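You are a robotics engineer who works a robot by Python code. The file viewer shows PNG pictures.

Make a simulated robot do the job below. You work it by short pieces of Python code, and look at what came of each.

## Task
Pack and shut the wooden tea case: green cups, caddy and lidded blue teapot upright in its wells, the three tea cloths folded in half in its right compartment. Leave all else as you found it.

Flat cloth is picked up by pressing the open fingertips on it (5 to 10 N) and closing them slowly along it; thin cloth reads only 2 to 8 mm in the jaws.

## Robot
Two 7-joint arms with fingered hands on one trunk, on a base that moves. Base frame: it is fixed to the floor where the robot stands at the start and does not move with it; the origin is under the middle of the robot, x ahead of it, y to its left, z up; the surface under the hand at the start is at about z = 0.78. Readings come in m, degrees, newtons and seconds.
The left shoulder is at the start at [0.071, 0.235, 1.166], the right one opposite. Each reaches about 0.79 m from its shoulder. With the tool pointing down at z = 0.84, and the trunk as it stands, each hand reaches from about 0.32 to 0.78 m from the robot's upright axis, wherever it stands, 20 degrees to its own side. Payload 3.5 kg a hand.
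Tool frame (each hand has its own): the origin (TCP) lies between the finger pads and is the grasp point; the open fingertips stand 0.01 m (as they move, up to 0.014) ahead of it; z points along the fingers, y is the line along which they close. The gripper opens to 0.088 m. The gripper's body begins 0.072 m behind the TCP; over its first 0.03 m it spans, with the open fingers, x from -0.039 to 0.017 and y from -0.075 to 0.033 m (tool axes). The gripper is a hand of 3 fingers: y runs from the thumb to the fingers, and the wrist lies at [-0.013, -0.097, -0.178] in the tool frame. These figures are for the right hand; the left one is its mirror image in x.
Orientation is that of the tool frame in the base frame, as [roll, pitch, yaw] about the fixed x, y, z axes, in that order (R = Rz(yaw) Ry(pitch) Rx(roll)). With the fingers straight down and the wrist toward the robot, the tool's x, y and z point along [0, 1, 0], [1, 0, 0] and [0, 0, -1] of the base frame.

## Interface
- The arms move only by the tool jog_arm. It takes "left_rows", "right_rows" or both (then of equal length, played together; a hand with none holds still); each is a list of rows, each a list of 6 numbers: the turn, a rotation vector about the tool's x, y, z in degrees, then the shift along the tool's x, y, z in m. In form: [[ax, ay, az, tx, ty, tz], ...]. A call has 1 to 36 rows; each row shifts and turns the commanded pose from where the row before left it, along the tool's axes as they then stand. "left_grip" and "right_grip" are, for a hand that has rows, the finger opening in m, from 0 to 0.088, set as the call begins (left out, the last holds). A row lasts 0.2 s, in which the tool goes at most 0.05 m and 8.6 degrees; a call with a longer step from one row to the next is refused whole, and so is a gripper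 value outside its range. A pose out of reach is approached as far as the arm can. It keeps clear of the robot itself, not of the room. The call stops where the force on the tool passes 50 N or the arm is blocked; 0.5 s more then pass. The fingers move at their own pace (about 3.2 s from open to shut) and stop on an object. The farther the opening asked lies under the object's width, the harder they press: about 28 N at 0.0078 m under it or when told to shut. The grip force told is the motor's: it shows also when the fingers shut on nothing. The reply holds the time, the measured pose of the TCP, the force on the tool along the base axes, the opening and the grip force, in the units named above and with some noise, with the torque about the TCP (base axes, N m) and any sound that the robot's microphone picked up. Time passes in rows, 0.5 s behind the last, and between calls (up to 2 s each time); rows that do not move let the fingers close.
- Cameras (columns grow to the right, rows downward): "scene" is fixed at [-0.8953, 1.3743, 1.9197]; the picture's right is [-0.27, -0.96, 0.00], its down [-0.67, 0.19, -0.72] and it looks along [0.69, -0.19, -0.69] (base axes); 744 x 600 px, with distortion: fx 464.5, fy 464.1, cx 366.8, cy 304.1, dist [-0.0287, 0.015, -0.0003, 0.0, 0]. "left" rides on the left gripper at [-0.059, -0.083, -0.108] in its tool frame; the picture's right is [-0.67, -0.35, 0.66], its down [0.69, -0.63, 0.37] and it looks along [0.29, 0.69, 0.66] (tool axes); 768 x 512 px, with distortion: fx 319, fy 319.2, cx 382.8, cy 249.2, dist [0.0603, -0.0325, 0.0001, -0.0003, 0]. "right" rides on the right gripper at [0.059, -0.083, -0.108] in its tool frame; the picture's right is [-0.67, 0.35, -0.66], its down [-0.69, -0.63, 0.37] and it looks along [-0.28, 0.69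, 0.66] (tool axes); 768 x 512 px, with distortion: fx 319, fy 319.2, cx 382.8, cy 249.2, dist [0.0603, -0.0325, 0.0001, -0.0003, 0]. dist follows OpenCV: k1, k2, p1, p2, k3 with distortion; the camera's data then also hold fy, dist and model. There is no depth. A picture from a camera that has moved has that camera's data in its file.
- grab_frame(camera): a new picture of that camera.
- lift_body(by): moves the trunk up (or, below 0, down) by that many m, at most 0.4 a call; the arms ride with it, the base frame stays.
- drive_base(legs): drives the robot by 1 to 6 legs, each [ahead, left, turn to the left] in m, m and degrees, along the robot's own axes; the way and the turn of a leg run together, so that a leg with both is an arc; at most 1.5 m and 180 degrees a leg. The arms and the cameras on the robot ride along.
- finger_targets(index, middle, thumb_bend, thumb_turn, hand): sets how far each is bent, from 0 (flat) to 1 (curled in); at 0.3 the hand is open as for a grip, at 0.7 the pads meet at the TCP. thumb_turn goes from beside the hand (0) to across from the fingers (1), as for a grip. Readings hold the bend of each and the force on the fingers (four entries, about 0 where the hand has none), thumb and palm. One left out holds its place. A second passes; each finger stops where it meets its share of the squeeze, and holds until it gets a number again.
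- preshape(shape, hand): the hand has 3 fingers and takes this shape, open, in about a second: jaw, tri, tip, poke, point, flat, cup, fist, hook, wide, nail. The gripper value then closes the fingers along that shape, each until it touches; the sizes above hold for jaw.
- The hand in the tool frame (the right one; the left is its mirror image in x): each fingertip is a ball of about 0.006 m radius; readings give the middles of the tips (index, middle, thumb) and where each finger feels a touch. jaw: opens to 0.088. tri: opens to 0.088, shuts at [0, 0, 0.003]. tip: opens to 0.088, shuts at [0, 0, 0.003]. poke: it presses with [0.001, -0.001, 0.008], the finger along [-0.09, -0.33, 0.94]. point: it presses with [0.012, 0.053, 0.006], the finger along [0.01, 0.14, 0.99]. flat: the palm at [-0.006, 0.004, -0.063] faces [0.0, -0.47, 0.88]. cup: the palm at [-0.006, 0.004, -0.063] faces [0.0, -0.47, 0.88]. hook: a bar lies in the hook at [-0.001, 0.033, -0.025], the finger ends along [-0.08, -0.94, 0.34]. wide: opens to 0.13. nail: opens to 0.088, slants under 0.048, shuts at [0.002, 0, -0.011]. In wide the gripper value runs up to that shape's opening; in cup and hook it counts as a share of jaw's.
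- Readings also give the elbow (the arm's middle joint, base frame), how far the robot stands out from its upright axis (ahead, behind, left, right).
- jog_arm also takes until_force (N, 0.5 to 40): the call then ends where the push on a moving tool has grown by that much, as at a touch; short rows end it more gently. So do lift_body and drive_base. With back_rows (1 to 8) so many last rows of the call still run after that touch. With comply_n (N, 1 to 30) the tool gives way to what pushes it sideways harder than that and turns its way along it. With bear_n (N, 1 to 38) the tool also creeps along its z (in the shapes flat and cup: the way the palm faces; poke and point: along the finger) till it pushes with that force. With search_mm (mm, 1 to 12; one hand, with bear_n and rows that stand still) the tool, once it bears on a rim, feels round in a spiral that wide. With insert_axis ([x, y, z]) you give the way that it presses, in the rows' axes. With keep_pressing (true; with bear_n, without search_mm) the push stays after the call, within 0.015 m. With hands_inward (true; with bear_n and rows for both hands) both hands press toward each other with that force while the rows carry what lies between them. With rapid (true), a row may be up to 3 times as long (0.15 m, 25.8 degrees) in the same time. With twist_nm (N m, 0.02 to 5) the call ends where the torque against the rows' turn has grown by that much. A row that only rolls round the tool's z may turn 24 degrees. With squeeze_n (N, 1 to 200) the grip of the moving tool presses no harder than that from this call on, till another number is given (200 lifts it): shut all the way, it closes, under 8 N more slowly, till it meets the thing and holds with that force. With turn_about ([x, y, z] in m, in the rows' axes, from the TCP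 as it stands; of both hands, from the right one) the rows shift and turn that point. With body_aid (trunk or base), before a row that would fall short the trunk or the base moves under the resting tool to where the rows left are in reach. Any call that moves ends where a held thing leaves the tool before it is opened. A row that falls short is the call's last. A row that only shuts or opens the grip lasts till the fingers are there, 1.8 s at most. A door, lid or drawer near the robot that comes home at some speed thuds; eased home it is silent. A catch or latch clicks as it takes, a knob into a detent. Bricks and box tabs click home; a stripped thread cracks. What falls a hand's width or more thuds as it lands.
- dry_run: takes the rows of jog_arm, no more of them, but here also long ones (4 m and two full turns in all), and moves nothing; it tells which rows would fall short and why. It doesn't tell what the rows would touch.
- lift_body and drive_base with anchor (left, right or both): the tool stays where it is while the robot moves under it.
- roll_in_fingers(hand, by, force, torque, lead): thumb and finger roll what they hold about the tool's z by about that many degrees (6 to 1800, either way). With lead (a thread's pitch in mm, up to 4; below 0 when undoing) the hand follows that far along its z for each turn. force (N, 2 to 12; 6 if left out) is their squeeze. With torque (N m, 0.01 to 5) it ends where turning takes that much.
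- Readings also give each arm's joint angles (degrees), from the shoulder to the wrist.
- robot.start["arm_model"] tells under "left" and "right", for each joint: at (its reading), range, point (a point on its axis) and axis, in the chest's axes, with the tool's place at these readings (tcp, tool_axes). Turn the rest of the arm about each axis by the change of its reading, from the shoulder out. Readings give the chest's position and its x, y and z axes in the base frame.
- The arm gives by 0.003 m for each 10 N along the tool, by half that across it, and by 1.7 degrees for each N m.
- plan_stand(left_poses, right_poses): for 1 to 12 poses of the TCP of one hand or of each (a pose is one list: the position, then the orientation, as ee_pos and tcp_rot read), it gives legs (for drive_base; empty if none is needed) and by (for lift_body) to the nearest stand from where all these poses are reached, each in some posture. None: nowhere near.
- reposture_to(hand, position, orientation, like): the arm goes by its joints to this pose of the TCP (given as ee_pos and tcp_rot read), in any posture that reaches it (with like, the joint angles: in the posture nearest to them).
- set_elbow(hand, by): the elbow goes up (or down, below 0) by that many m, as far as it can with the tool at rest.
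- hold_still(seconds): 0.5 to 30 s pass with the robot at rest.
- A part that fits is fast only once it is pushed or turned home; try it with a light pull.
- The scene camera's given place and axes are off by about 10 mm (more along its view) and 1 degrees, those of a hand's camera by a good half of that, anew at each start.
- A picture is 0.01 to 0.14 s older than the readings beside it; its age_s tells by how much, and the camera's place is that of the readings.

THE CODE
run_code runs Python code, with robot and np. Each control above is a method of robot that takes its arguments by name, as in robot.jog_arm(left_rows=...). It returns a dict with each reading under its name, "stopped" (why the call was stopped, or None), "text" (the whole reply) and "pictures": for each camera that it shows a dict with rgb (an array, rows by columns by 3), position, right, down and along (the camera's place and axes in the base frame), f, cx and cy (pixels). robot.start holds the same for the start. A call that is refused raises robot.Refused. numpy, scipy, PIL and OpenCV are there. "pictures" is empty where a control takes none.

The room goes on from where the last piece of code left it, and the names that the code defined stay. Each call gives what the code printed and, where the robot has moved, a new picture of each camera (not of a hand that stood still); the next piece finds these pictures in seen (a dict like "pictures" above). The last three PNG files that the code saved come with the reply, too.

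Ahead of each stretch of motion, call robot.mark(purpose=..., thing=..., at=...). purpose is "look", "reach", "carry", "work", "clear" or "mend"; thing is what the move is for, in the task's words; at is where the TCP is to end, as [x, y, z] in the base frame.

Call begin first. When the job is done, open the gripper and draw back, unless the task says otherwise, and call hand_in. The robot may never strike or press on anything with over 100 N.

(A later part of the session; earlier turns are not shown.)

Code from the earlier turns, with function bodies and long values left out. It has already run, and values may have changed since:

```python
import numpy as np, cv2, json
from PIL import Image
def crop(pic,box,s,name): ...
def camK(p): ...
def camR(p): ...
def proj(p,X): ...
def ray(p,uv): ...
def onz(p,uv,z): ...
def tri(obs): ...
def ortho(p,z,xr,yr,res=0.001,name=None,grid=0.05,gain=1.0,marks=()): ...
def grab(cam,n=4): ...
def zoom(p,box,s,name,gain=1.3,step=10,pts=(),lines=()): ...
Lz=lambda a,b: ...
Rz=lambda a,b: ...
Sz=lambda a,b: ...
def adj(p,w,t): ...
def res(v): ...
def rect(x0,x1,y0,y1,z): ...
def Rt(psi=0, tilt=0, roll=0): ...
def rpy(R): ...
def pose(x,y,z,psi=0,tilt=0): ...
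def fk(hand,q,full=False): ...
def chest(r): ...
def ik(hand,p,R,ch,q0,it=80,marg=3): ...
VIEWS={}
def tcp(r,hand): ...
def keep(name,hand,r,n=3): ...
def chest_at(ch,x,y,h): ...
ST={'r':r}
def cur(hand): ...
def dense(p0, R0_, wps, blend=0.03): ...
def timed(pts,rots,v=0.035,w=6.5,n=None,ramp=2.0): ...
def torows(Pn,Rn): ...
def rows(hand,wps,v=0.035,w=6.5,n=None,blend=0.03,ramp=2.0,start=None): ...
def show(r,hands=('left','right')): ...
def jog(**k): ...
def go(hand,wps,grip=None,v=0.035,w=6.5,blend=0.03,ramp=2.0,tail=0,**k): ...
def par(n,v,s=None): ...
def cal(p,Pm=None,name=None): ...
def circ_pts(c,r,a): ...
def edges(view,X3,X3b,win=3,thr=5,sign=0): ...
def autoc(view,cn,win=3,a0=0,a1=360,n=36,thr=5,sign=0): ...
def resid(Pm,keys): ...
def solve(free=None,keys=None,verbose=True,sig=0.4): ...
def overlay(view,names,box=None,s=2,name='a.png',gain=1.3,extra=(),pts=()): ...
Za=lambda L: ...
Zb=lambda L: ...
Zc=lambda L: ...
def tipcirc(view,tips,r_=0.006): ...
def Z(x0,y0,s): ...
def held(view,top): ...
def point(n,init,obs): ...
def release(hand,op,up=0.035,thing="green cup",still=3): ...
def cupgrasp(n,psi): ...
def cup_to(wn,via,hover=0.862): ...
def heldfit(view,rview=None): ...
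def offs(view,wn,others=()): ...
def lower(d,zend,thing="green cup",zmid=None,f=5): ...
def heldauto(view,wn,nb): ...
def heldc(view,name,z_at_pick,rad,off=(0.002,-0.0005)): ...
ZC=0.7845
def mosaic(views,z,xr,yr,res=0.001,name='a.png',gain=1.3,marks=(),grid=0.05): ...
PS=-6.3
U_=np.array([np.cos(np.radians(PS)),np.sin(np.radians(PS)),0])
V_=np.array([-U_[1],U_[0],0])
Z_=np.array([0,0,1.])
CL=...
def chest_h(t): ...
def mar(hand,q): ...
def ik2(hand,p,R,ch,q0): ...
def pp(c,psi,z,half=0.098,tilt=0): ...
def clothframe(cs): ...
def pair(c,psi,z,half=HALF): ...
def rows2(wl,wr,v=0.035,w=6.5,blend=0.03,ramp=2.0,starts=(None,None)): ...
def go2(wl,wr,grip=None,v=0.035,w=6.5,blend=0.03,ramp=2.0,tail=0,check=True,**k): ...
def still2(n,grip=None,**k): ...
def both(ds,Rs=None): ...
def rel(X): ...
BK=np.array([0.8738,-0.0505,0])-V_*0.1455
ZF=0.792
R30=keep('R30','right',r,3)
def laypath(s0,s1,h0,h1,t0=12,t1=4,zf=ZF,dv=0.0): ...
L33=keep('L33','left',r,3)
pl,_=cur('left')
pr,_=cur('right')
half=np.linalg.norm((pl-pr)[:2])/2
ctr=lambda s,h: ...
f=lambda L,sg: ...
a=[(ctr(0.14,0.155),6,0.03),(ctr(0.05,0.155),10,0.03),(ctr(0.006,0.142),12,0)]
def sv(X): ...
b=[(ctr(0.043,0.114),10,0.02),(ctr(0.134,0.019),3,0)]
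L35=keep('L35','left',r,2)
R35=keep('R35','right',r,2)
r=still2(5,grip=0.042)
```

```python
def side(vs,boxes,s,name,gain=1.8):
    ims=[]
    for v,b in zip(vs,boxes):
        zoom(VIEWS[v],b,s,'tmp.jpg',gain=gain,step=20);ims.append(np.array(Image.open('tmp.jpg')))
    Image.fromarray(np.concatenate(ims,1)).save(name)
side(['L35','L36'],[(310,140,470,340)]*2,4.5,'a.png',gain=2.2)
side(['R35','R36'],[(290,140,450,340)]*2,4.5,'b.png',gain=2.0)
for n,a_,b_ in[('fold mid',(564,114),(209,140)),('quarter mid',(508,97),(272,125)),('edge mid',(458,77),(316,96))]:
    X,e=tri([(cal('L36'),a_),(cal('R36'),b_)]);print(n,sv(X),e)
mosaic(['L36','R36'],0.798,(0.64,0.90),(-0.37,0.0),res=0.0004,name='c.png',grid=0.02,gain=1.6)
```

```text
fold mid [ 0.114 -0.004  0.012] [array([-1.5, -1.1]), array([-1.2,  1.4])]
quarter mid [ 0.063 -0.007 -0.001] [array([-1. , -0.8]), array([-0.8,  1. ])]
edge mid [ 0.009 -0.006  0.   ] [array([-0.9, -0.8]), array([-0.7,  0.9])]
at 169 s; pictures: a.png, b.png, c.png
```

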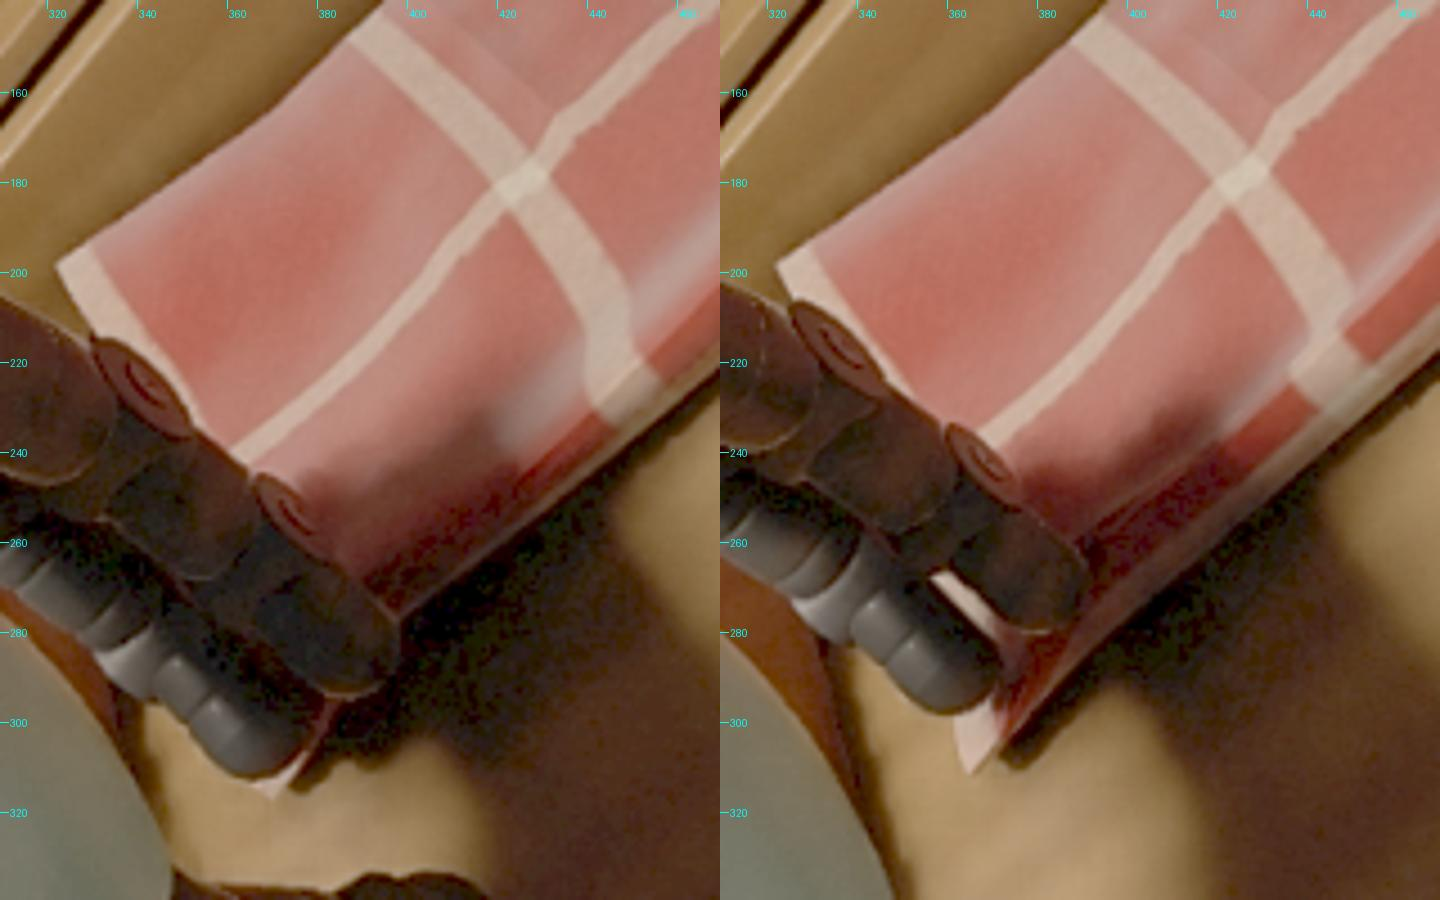

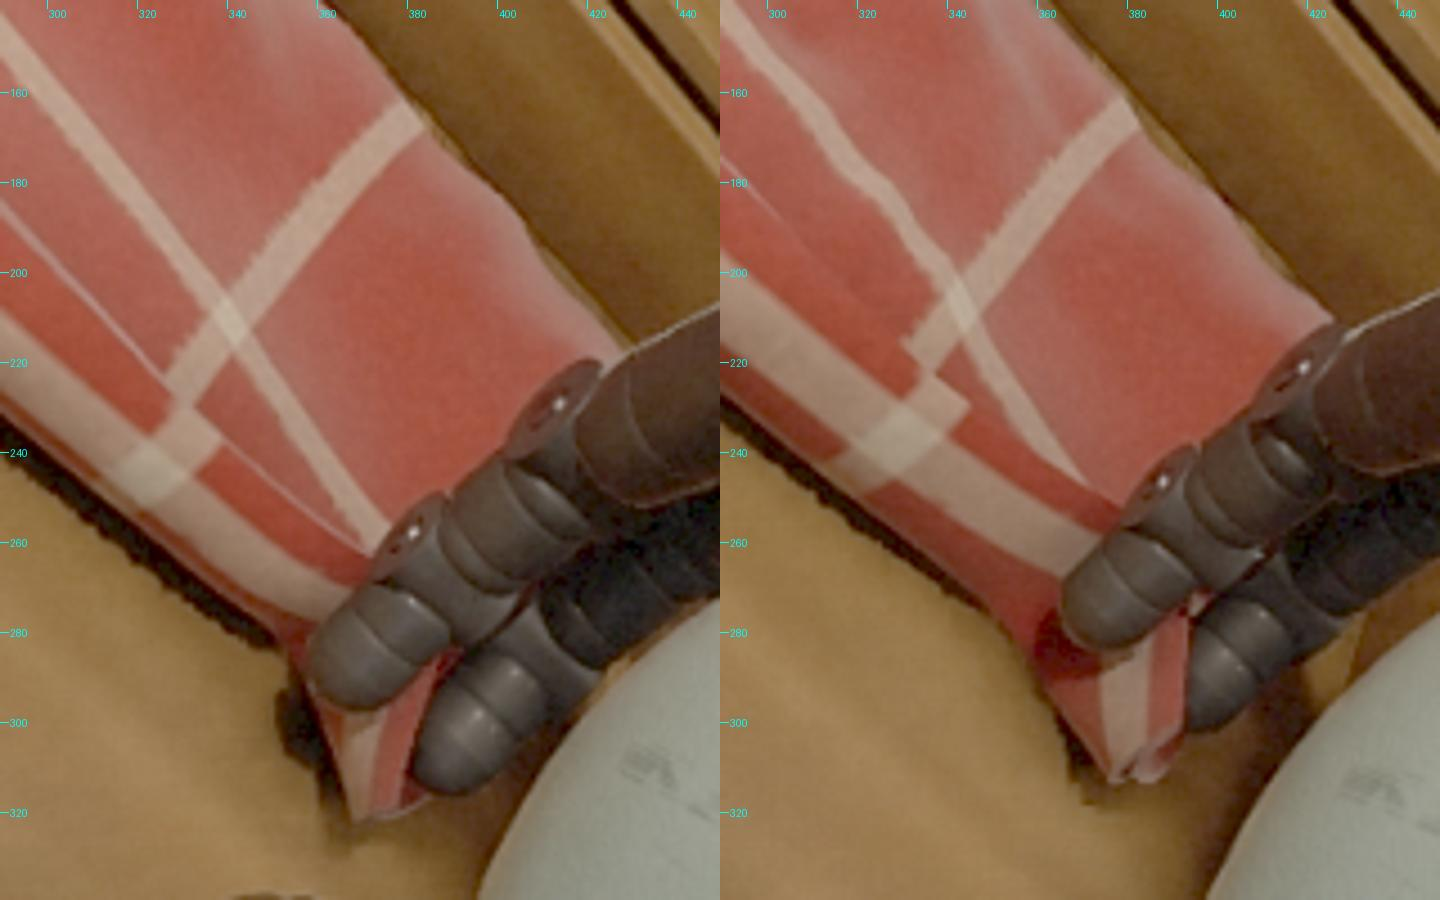

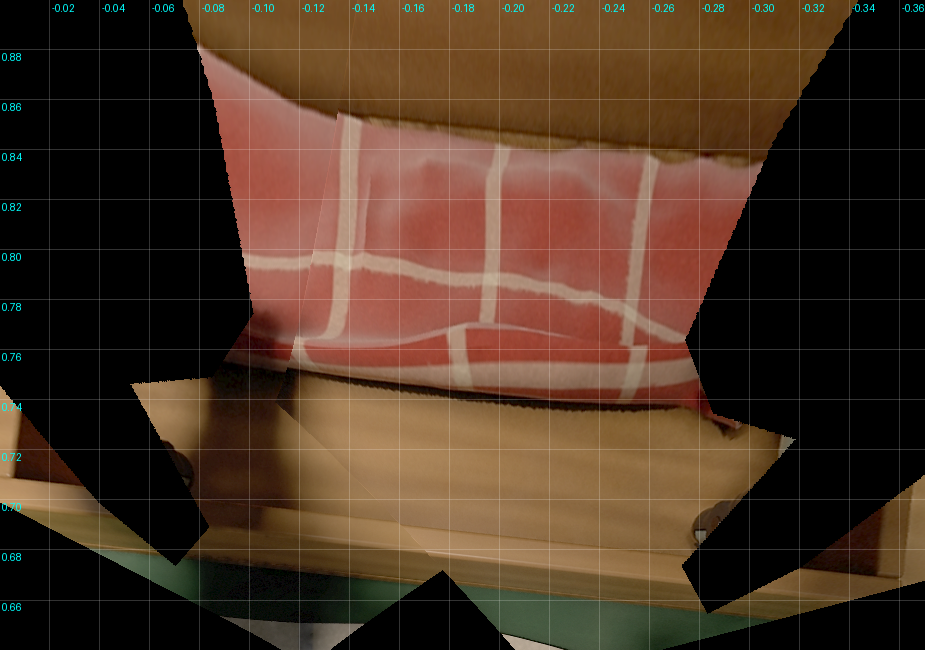

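```python
pl,_=cur('left');robot.mark(purpose="clear",thing="red tea cloth",at=list(pl+Z_*0.03-U_*0.008))
r=go2(*both([Z_*0.03-U_*0.008]),v=0.012,ramp=1)
L37=keep('L37','left',r,2);R37=keep('R37','right',r,2)
mosaic(['L37','R37'],0.796,(0.64,0.90),(-0.37,0.0),res=0.0004,name='c.png',grid=0.02,gain=1.6)
```

```text
t 170.4 stopped: None
left pos [0.7249, -0.0769, 0.8412] rot [176.8, 0.4, 83.9] F [-0.4, 0.6, 0.0] T [0.11, -0.03, -0.16] open 0.0412 gf 0.0 ff [0.0, 0.0, 0.0, 0.0, 0.1, 0.0] q [69.6, 26.4, -64.4, 76.8, 52.6, -81.5, 92.7] el [0.482, 0.201, 1.044]
right pos [0.7051, -0.2813, 0.8413] rot [177.0, -0.2, 83.6] F [-0.3, 0.8, -2.2] T [0.06, -0.08, -0.14] open 0.0412 gf 0.0 ff [0.0, 0.0, 0.1, 0.1, 0.0, 0.0] q [54.7, 39.6, -47.0, 86.2, 51.7, -78.9, 74.7] el [0.36, -0.448, 1.013]
  >> left joints allow a turn about the tool's z of: [90.0, -70.0]
  >> right joints allow a turn about the tool's z of: [100.0, -100.0]
at 170 s; pictures: scene, right, left, c.png
```

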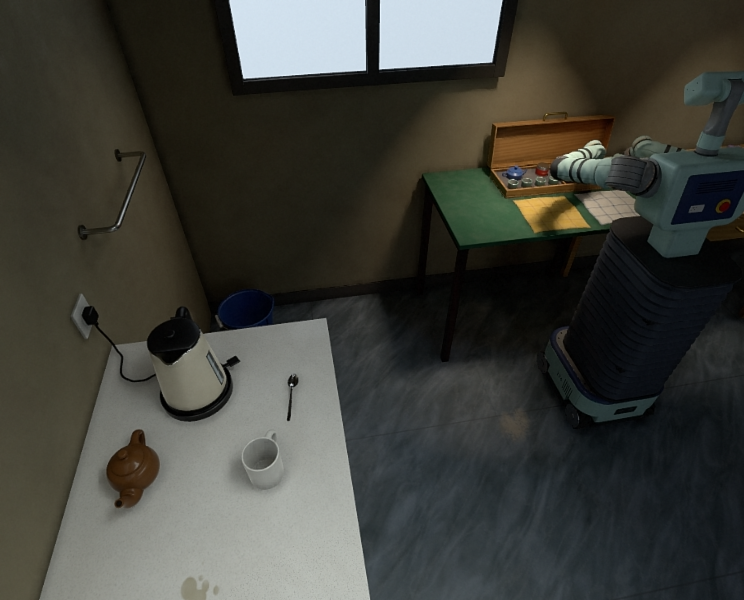

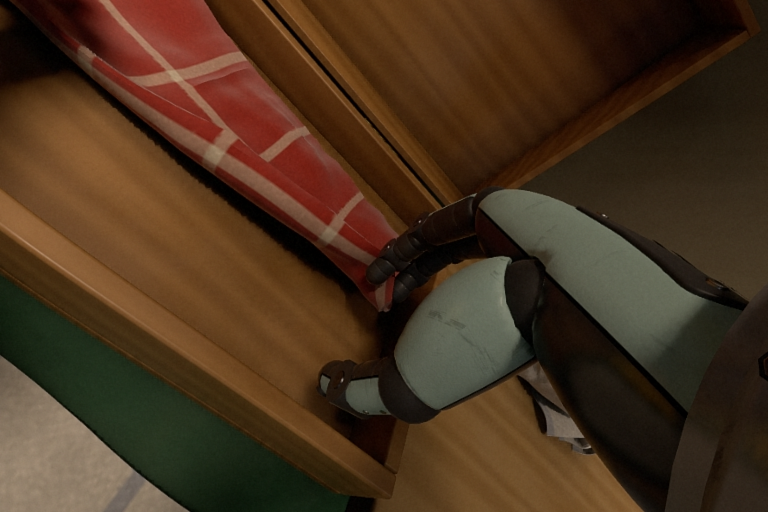

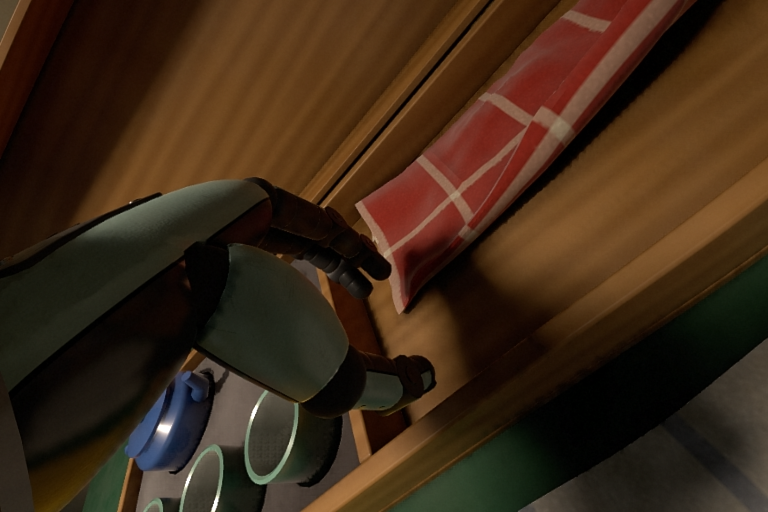

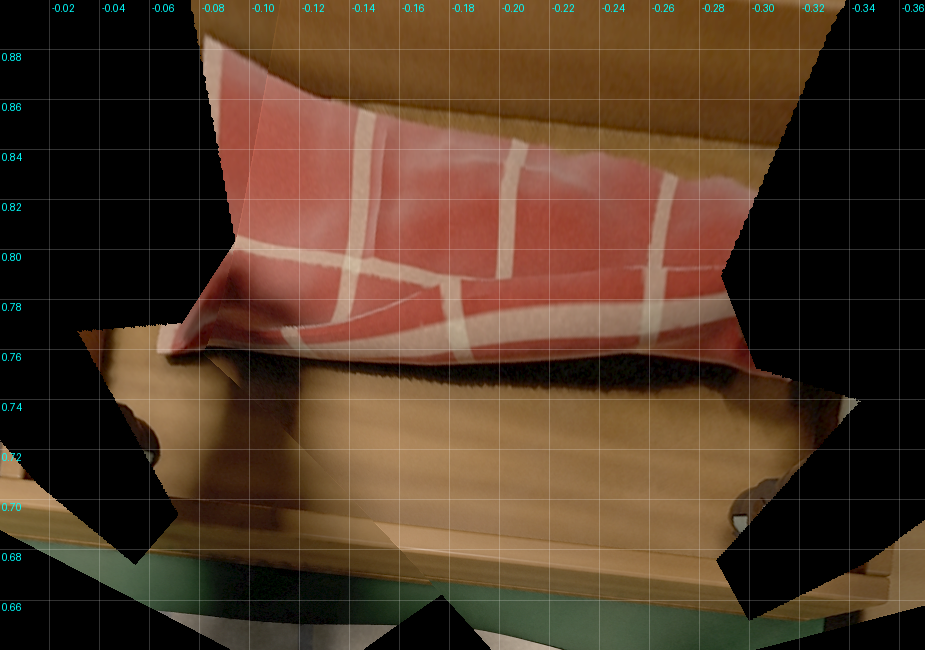

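```python
pr,_=cur('right');robot.mark(purpose="mend",thing="red tea cloth",at=list(pr-U_*0.018-Z_*0.004))
rw=rows('right',[(pr-U_*0.018-Z_*0.004,None)],n=6,ramp=0.5)+[[0]*6]*2
r=jog(right_rows=rw,right_grip=0.07)
L38=keep('L38','left',r,2);R38=keep('R38','right',r,3)
side(['R37','R38'],[(290,140,450,340)]*2,4.5,'b.png',gain=2.0)
Image.fromarray(L38['rgb']).save('a.png')
```

```text
t 172.1 stopped: None
right pos [0.6873, -0.2795, 0.8373] rot [177.0, -0.2, 83.6] F [-0.7, 3.0, 0.7] T [-0.12, 0.16, -0.28] open 0.0688 gf 0.2 ff [0.1, 0.0, 0.1, 0.0, 0.1, 0.0] q [52.9, 41.5, -47.9, 91.1, 51.4, -80.4, 78.0] el [0.351, -0.458, 1.01]
  >> left_mean force: [-0.73, 0.15, 0.07]
  >> right_mean force: [-0.71, 2.81, 0.68]
  >> right joints allow a turn about the tool's z of: [100.0, -110.0]
at 172 s; pictures: scene, right, b.png, a.png
```

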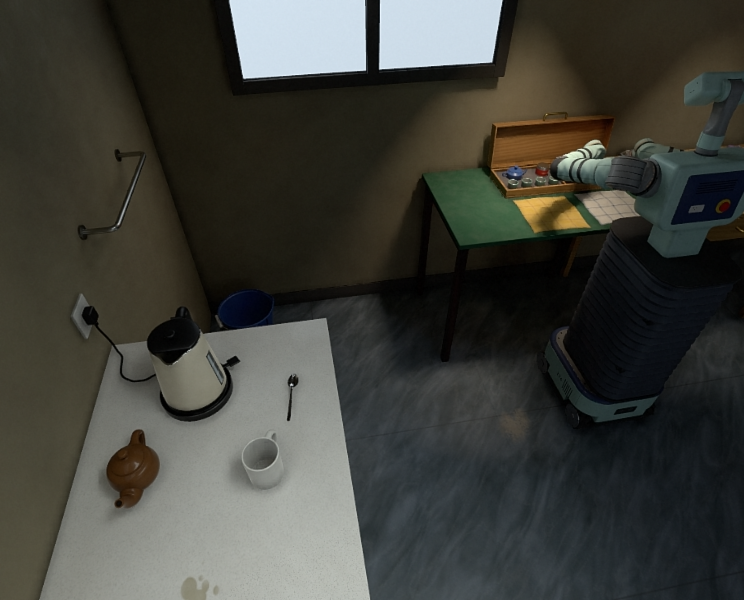

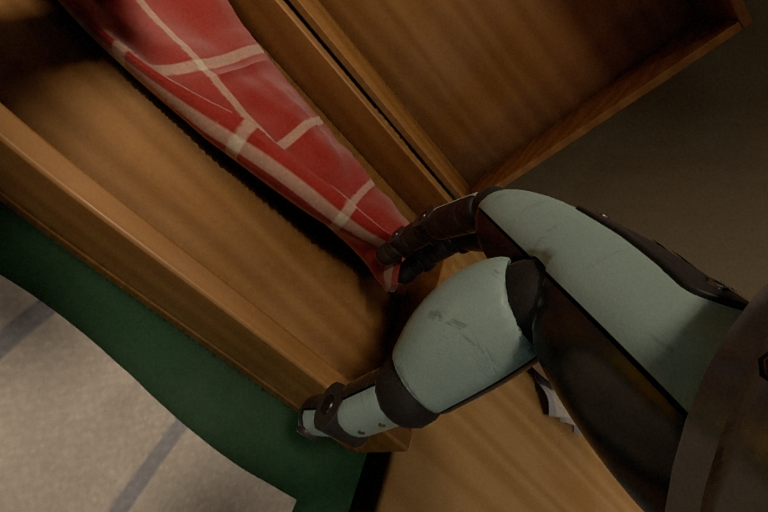

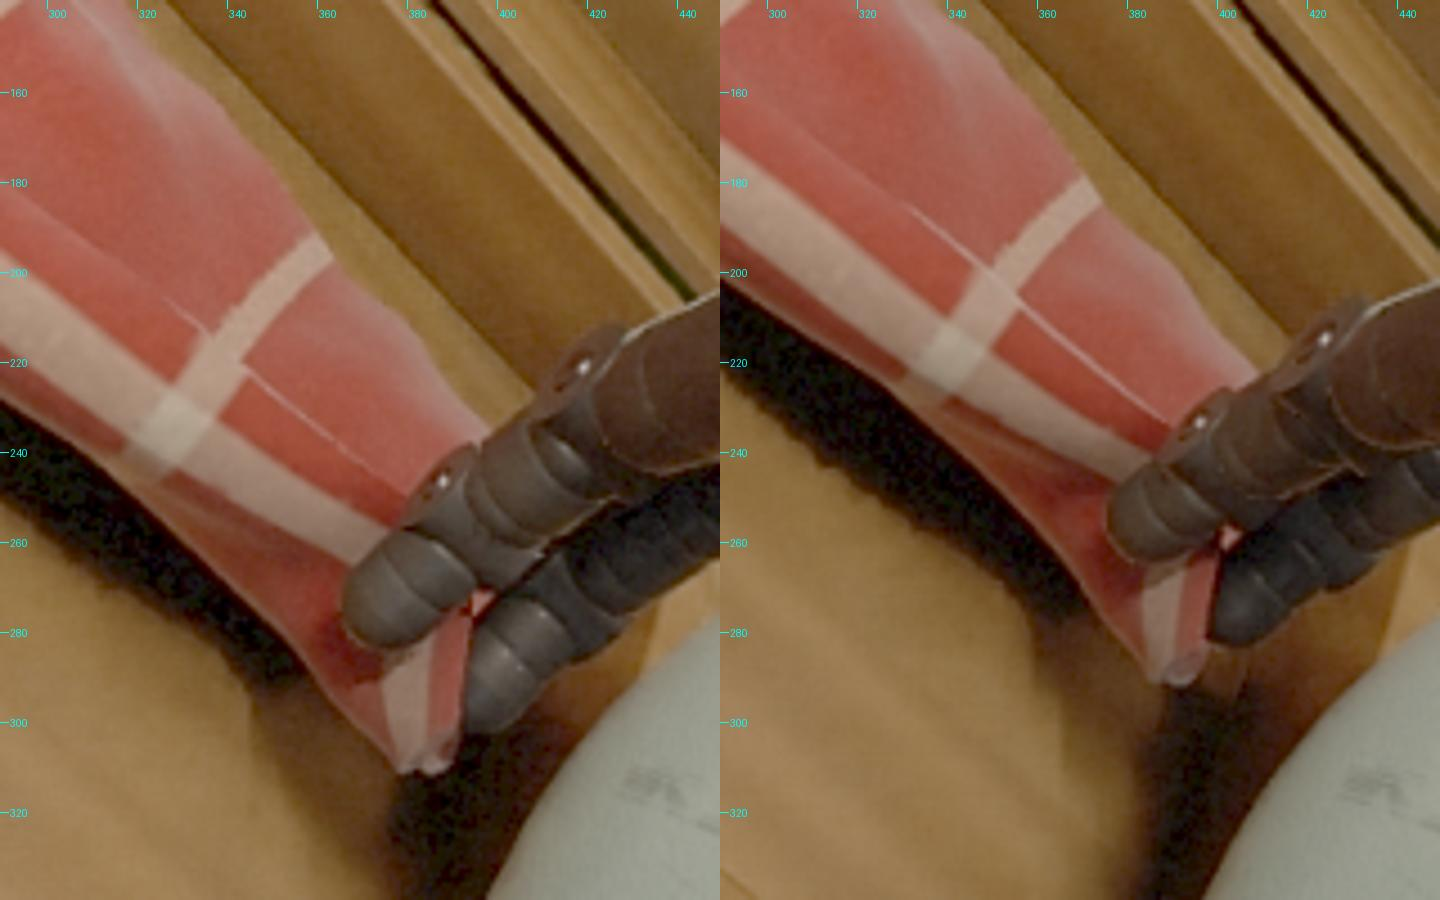

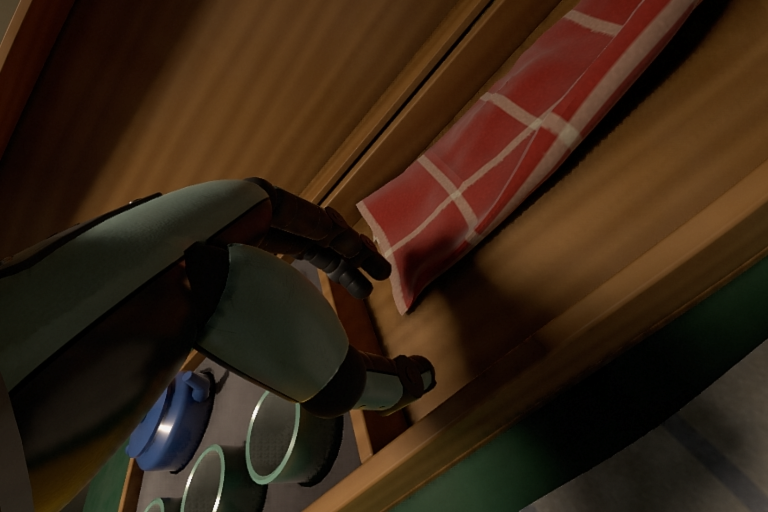

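```python
print(r['right_bend'])
r=robot.finger_targets(hand='right',index=0.25,middle=0.52);ST['r']=r;show(r,['right']);print(r['right_fingertips'],r['right_bend'])
L39=keep('L39','left',r,2);R39=keep('R39','right',r,3)
side(['R38','R39'],[(290,140,450,340)]*2,4.5,'b.png',gain=2.0)
Image.fromarray(L39['rgb']).save('a.png');Image.fromarray(R39['rgb']).save('c.png')
```

```text
[0.38, 0.39, 0.39, 0.99]
t 173.1 stopped: None
right pos [0.6873, -0.2795, 0.8373] rot [177.0, -0.2, 83.6] F [-0.8, 2.9, 0.6] T [-0.12, 0.15, -0.28] open 0.0821 gf 0.1 ff [0.1, 0.1, 0.1, 0.0, 0.1, 0.1] q [52.9, 41.4, -47.9, 91.0, 51.4, -80.4, 78.0] el [0.351, -0.458, 1.01]
  >> left_mean force: [-0.7, 0.17, 0.07]
  >> right_mean force: [-0.74, 2.93, 0.67]
[[0.0061, 0.0547, -0.0011], [-0.0091, 0.0263, 0.0031], [0.0005, -0.042, 0.0016]] [0.26, 0.52, 0.39, 0.98]
at 173 s; pictures: scene, right, b.png, a.png, c.png
```

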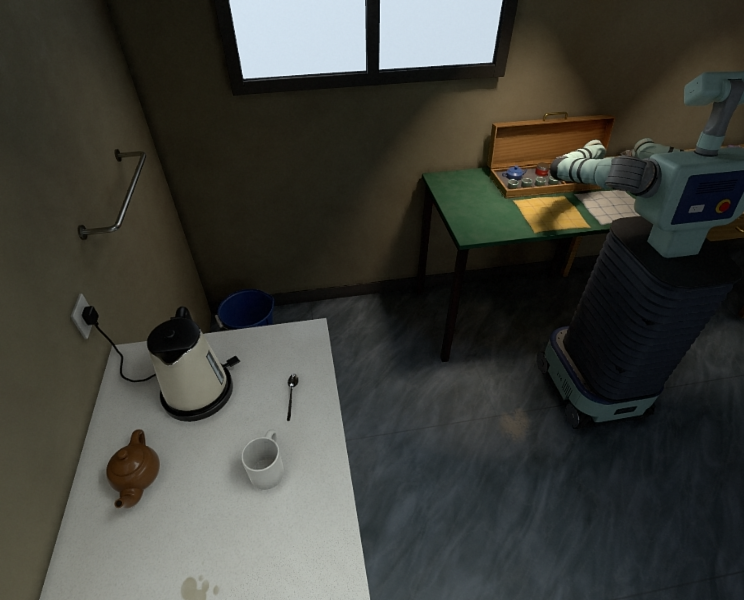

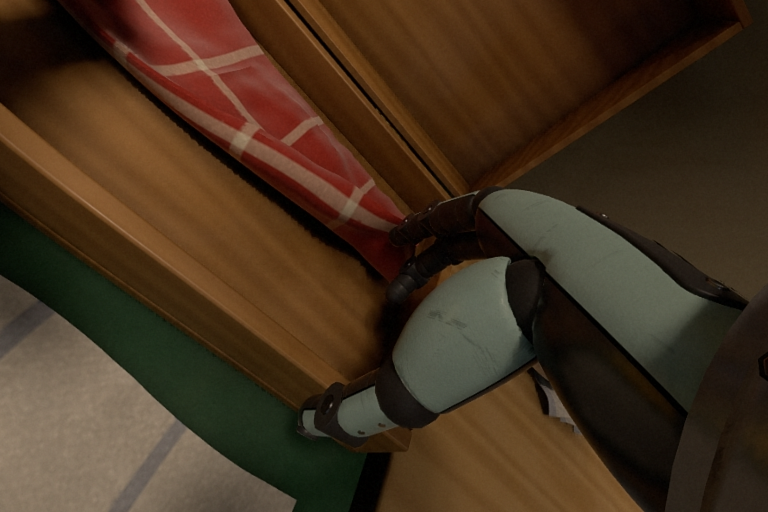

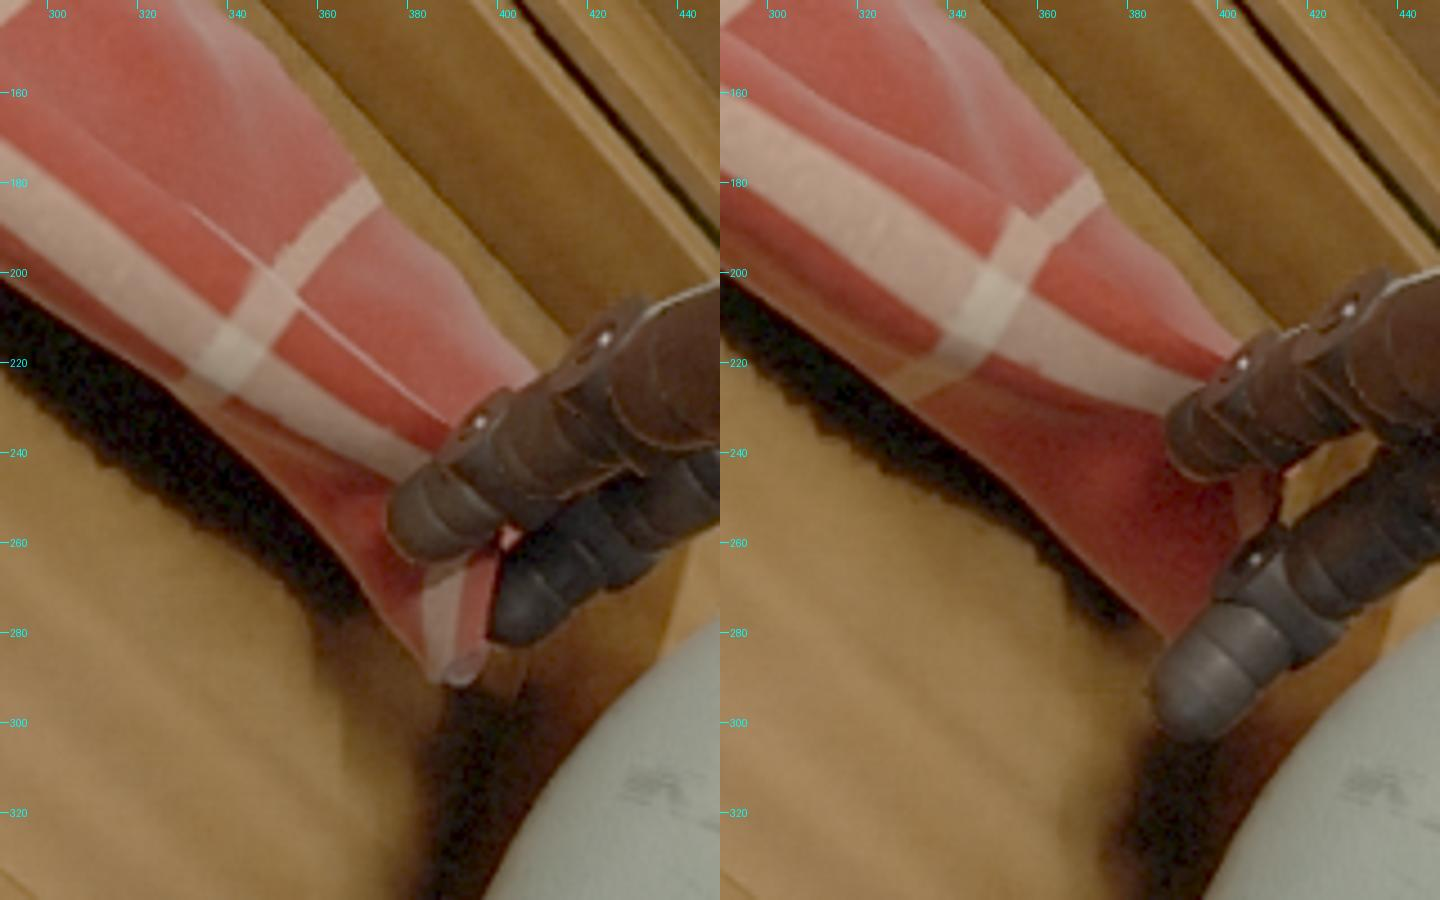

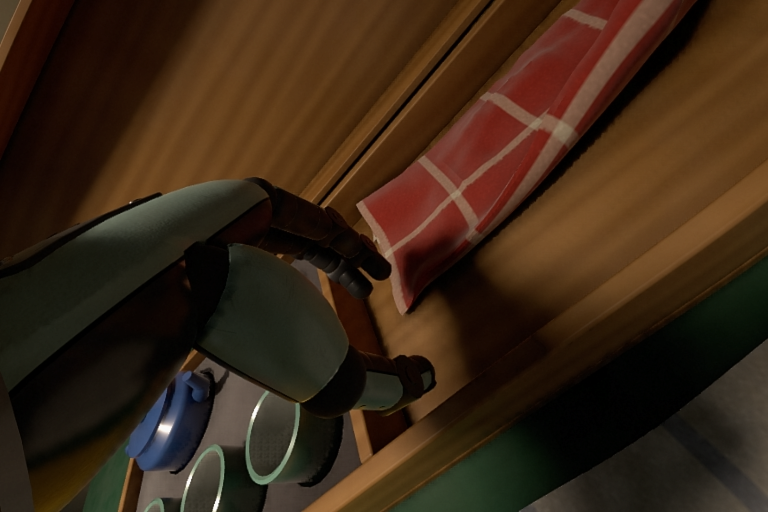

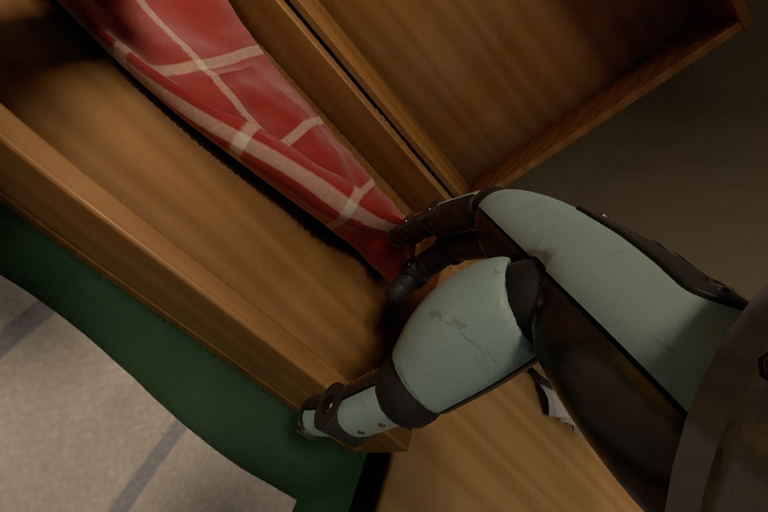

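```python
R40=keep('R40','right',r,16)
zoom(R40,(350,190,450,310),9,'a.png',gain=2.4,step=10)
zoom(R30,(320,250,420,370),9,'b.png',gain=2.2,step=10)
zoom(L33,(330,230,430,350),9,'c.png',gain=2.6,step=10)
```

```text
at 173 s; pictures: a.png, b.png, c.png
```

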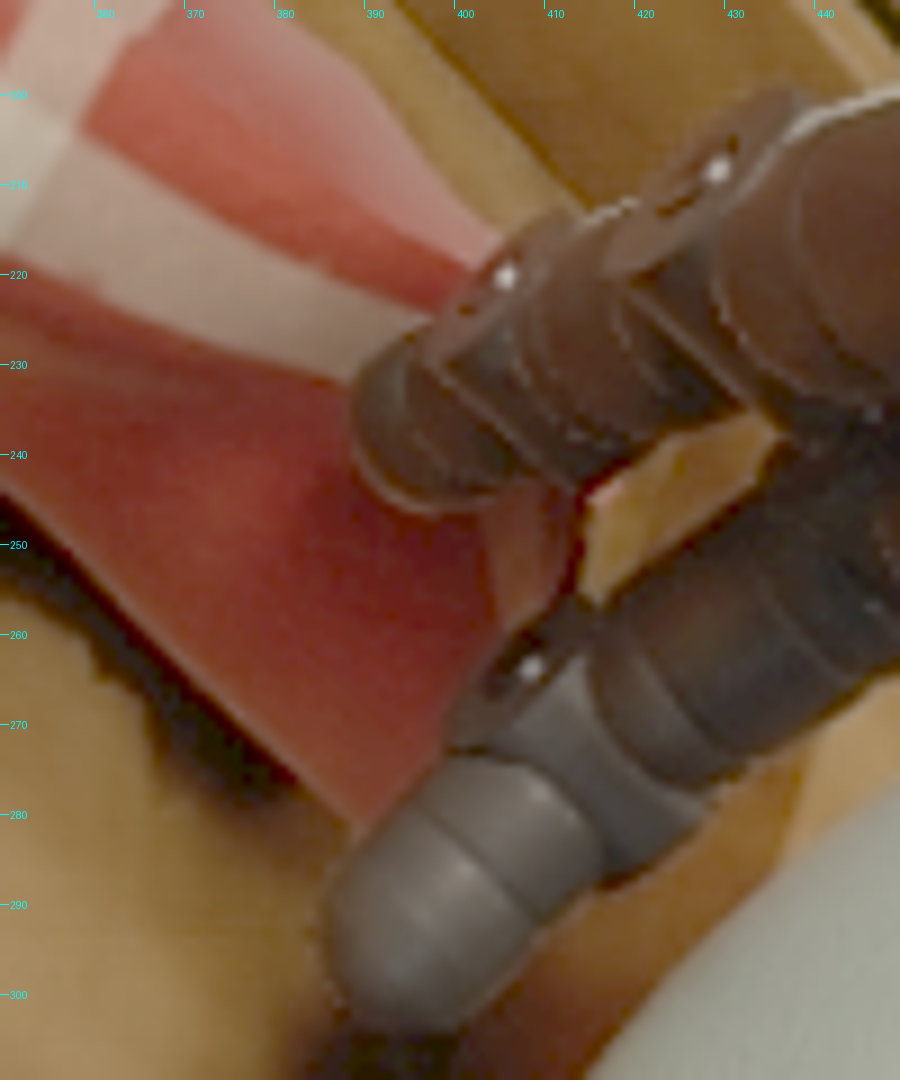

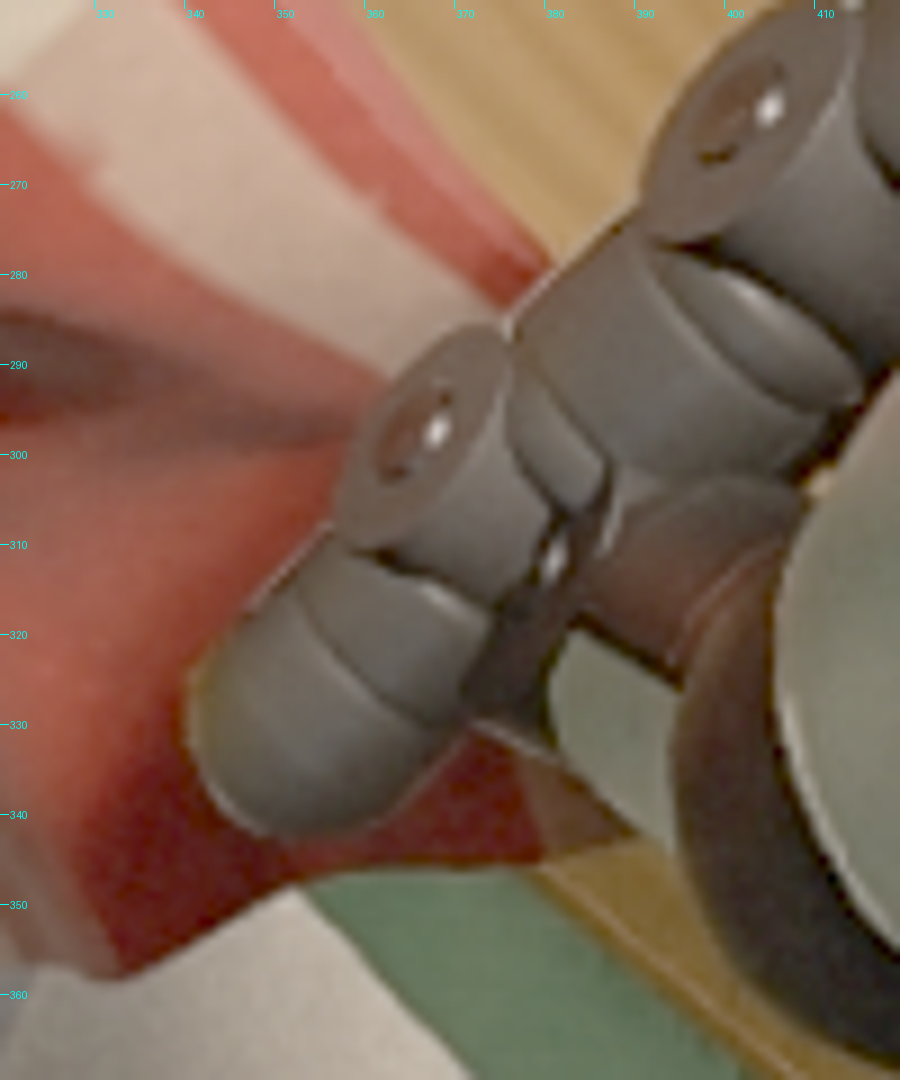

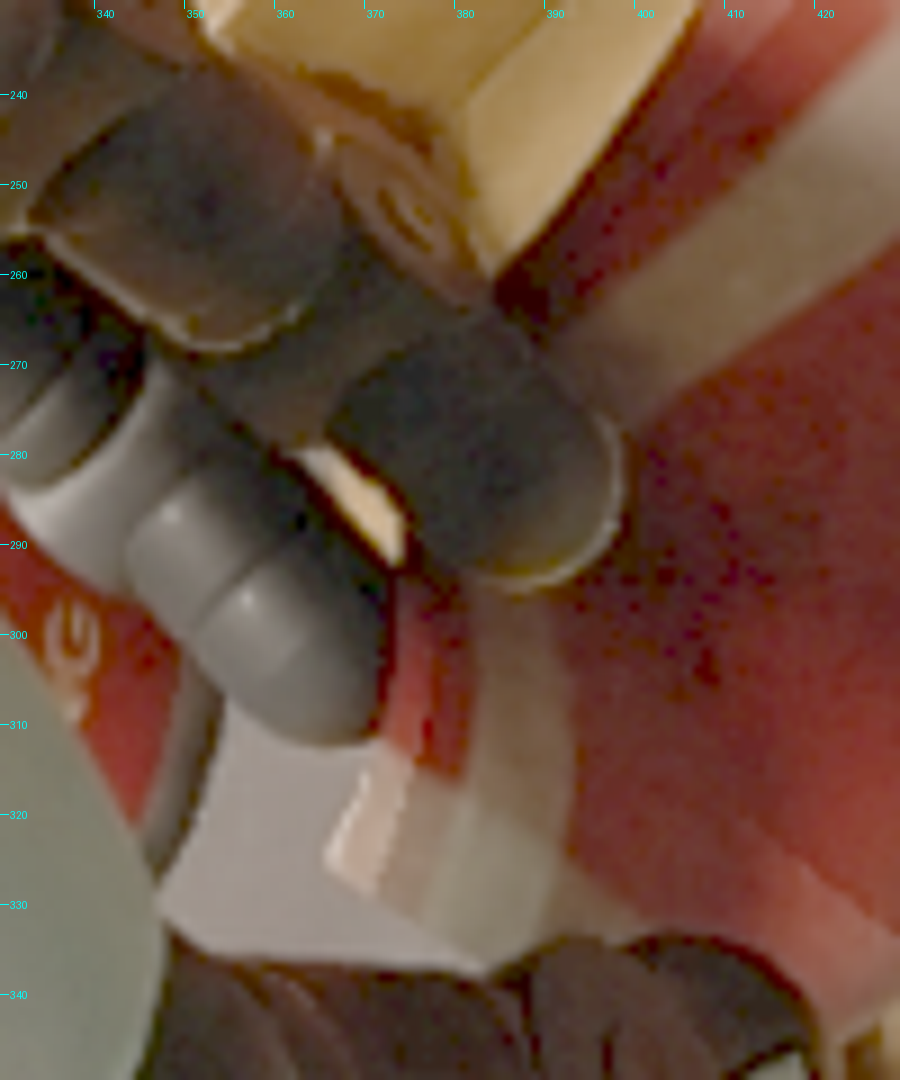

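```python
pr,_=cur('right');t=pr-U_*0.03
robot.mark(purpose="mend",thing="red tea cloth",at=list(t))
r=go('right',[(t,None)],v=0.012,ramp=1,tail=1)
L41=keep('L41','left',r,2);R41=keep('R41','right',r,4)
side(['R40','R41'],[(290,140,450,340)]*2,4.5,'b.png',gain=2.0)
Image.fromarray(L41['rgb']).save('a.png')
```

```text
t 174.2 stopped: None
right pos [0.6575, -0.2763, 0.8376] rot [176.9, -0.2, 83.6] F [0.9, 2.4, -0.7] T [-0.16, 0.16, -0.13] open 0.0812 gf 0.1 ff [0.1, 0.0, 0.0, 0.1, 0.0, 0.0] q [49.4, 43.7, -47.4, 99.1, 50.9, -84.6, 82.5] el [0.3351, -0.47, 1.004]
  >> right joints allow a turn about the tool's z of: [110.0, -140.0]
at 174 s; pictures: scene, right, b.png, a.png
```

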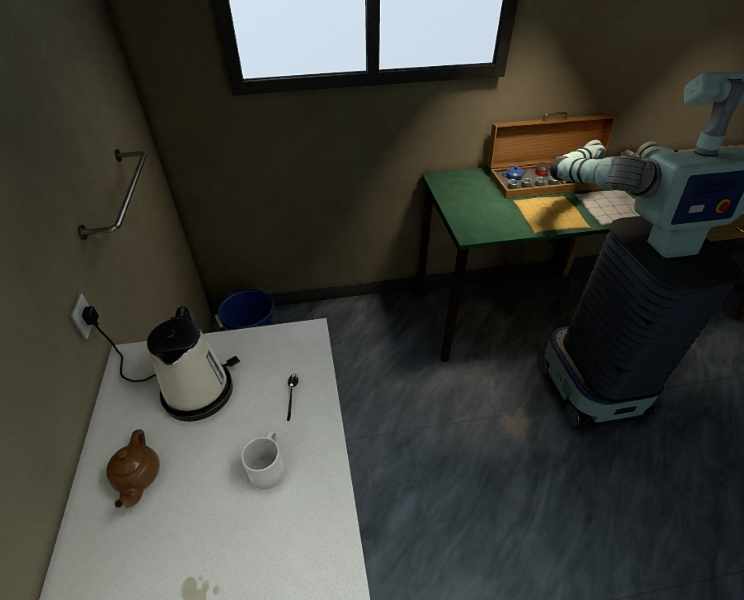

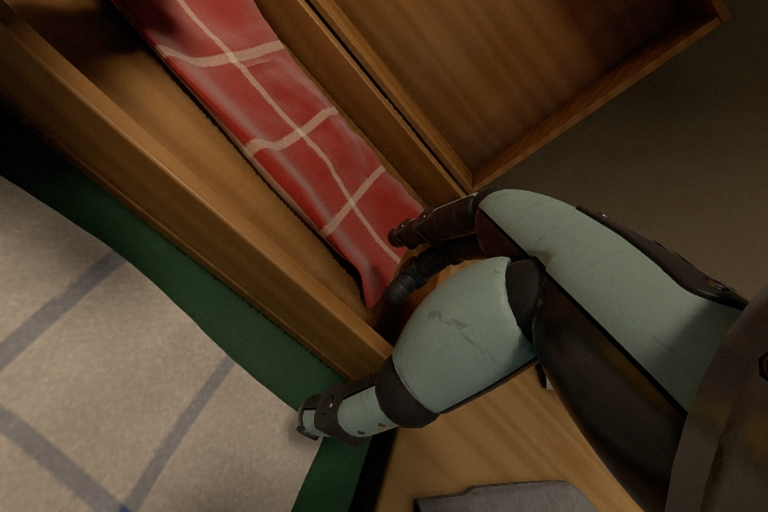

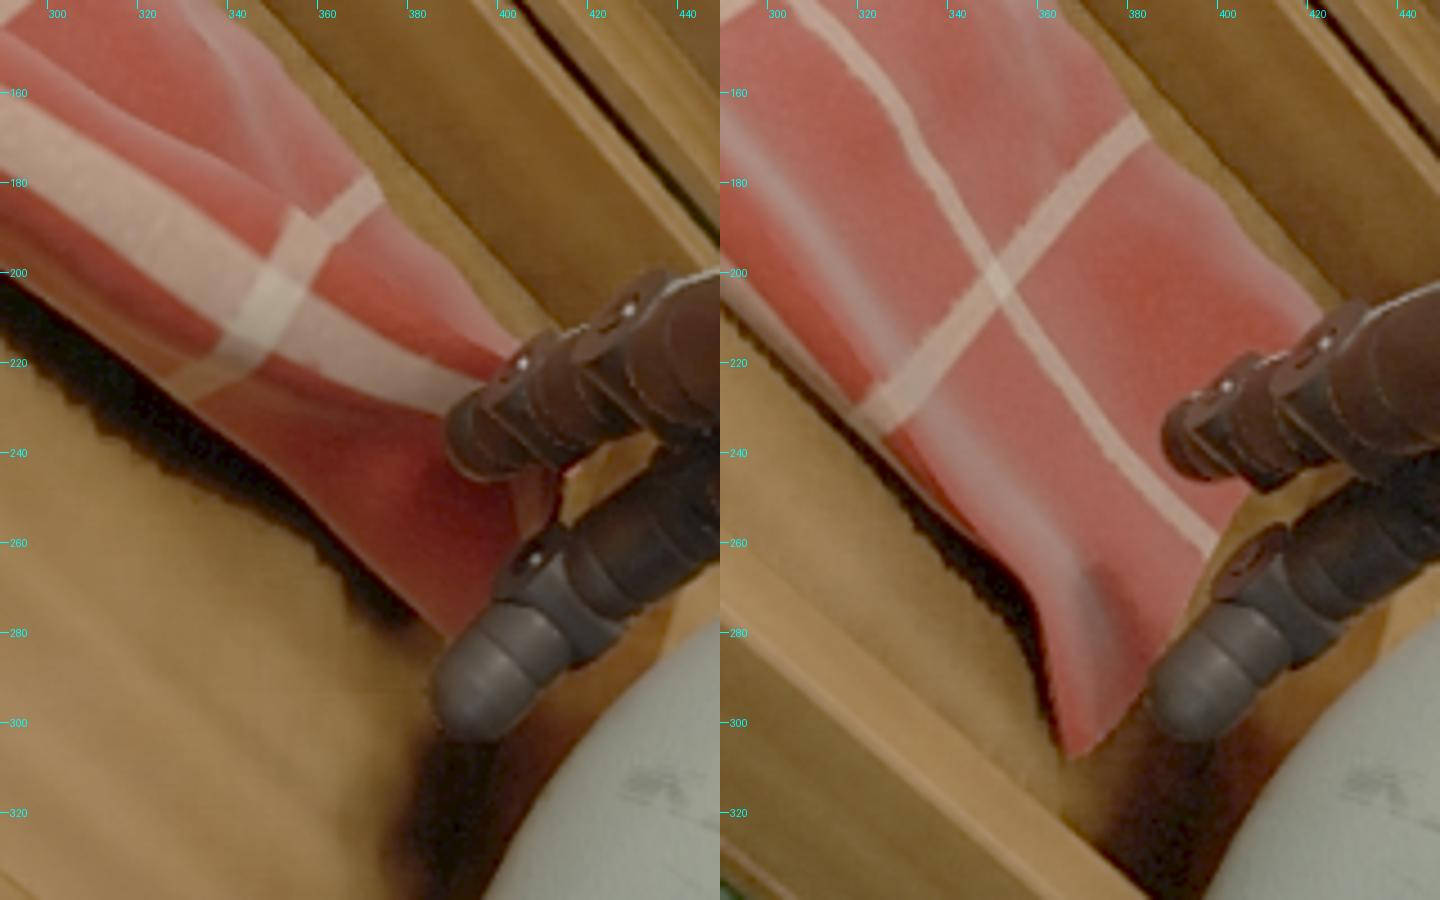

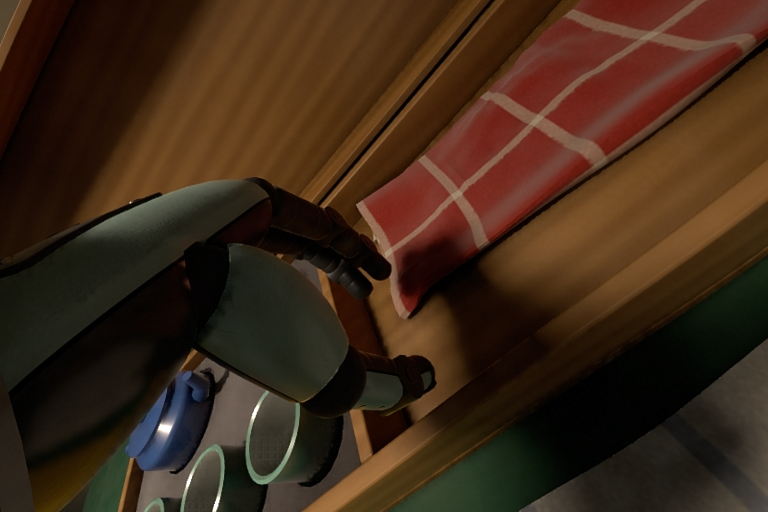

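```python
c,psi=clothframe(CL['white']);print(c,psi)
gl,gr=pair(c,psi,0.797)
robot.mark(purpose="reach",thing="white tea cloth",at=list(gl))
pl,_=cur('left');pr,_=cur('right')
hl,hr=pair(c+[0.06,-0.007],psi,0.885)
r=go2([(pl+Z_*0.04-U_*0.02,None,0.03),(hl,Rt(psi))],[(pr+Z_*0.04-U_*0.01,None,0.03),(hr,Rt(psi))],grip=0.046,v=0.03)
L42=keep('L42','left',r,3);R42=keep('R42','right',r,3)
mosaic(['L42'],0.797,(0.64,0.90),(-0.37,0.0),res=0.0004,name='a.png',grid=0.02,gain=1.6)
mosaic(['R42'],0.797,(0.64,0.90),(-0.37,0.0),res=0.0004,name='b.png',grid=0.02,gain=1.6)
mosaic(['R0','R1','L42','R42'],ZC,(0.36,0.68),(-0.35,0.02),res=0.0004,name='c.png',marks=[gl,gr]+CL['white'],grid=0.02)
```

```text
[ 0.5175 -0.1662] -7.081071353686332
t 176.2 stopped: None
left pos [0.5896, -0.072, 0.8852] rot [179.9, 0.0, 82.9] F [-1.5, 1.1, -0.3] T [0.13, -0.12, -0.06] open 0.0458 gf 0.1 ff [0.1, 0.0, 0.0, 0.0, 0.0, 0.0] q [66.4, 33.0, -64.0, 111.0, 67.6, -113.5, 118.9] el [0.475, 0.239, 1.04]
right pos [0.5648, -0.2738, 0.8852] rot [179.9, 0.0, 83.1] F [2.4, 1.8, -0.3] T [0.0, 0.38, -0.19] open 0.0455 gf 0.1 ff [0.0, 0.0, 0.1, 0.0, 0.1, 0.0] q [45.9, 53.2, -44.8, 123.2, 64.4, -104.0, 98.8] el [0.305, -0.509, 1.023]
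  >> left joints allow a turn about the tool's z of: [310.0, -30.0]
  >> right joints allow a turn about the tool's z of: [40.0, -310.0]
at 176 s; pictures: scene, right, left, a.png, b.png, c.png
```

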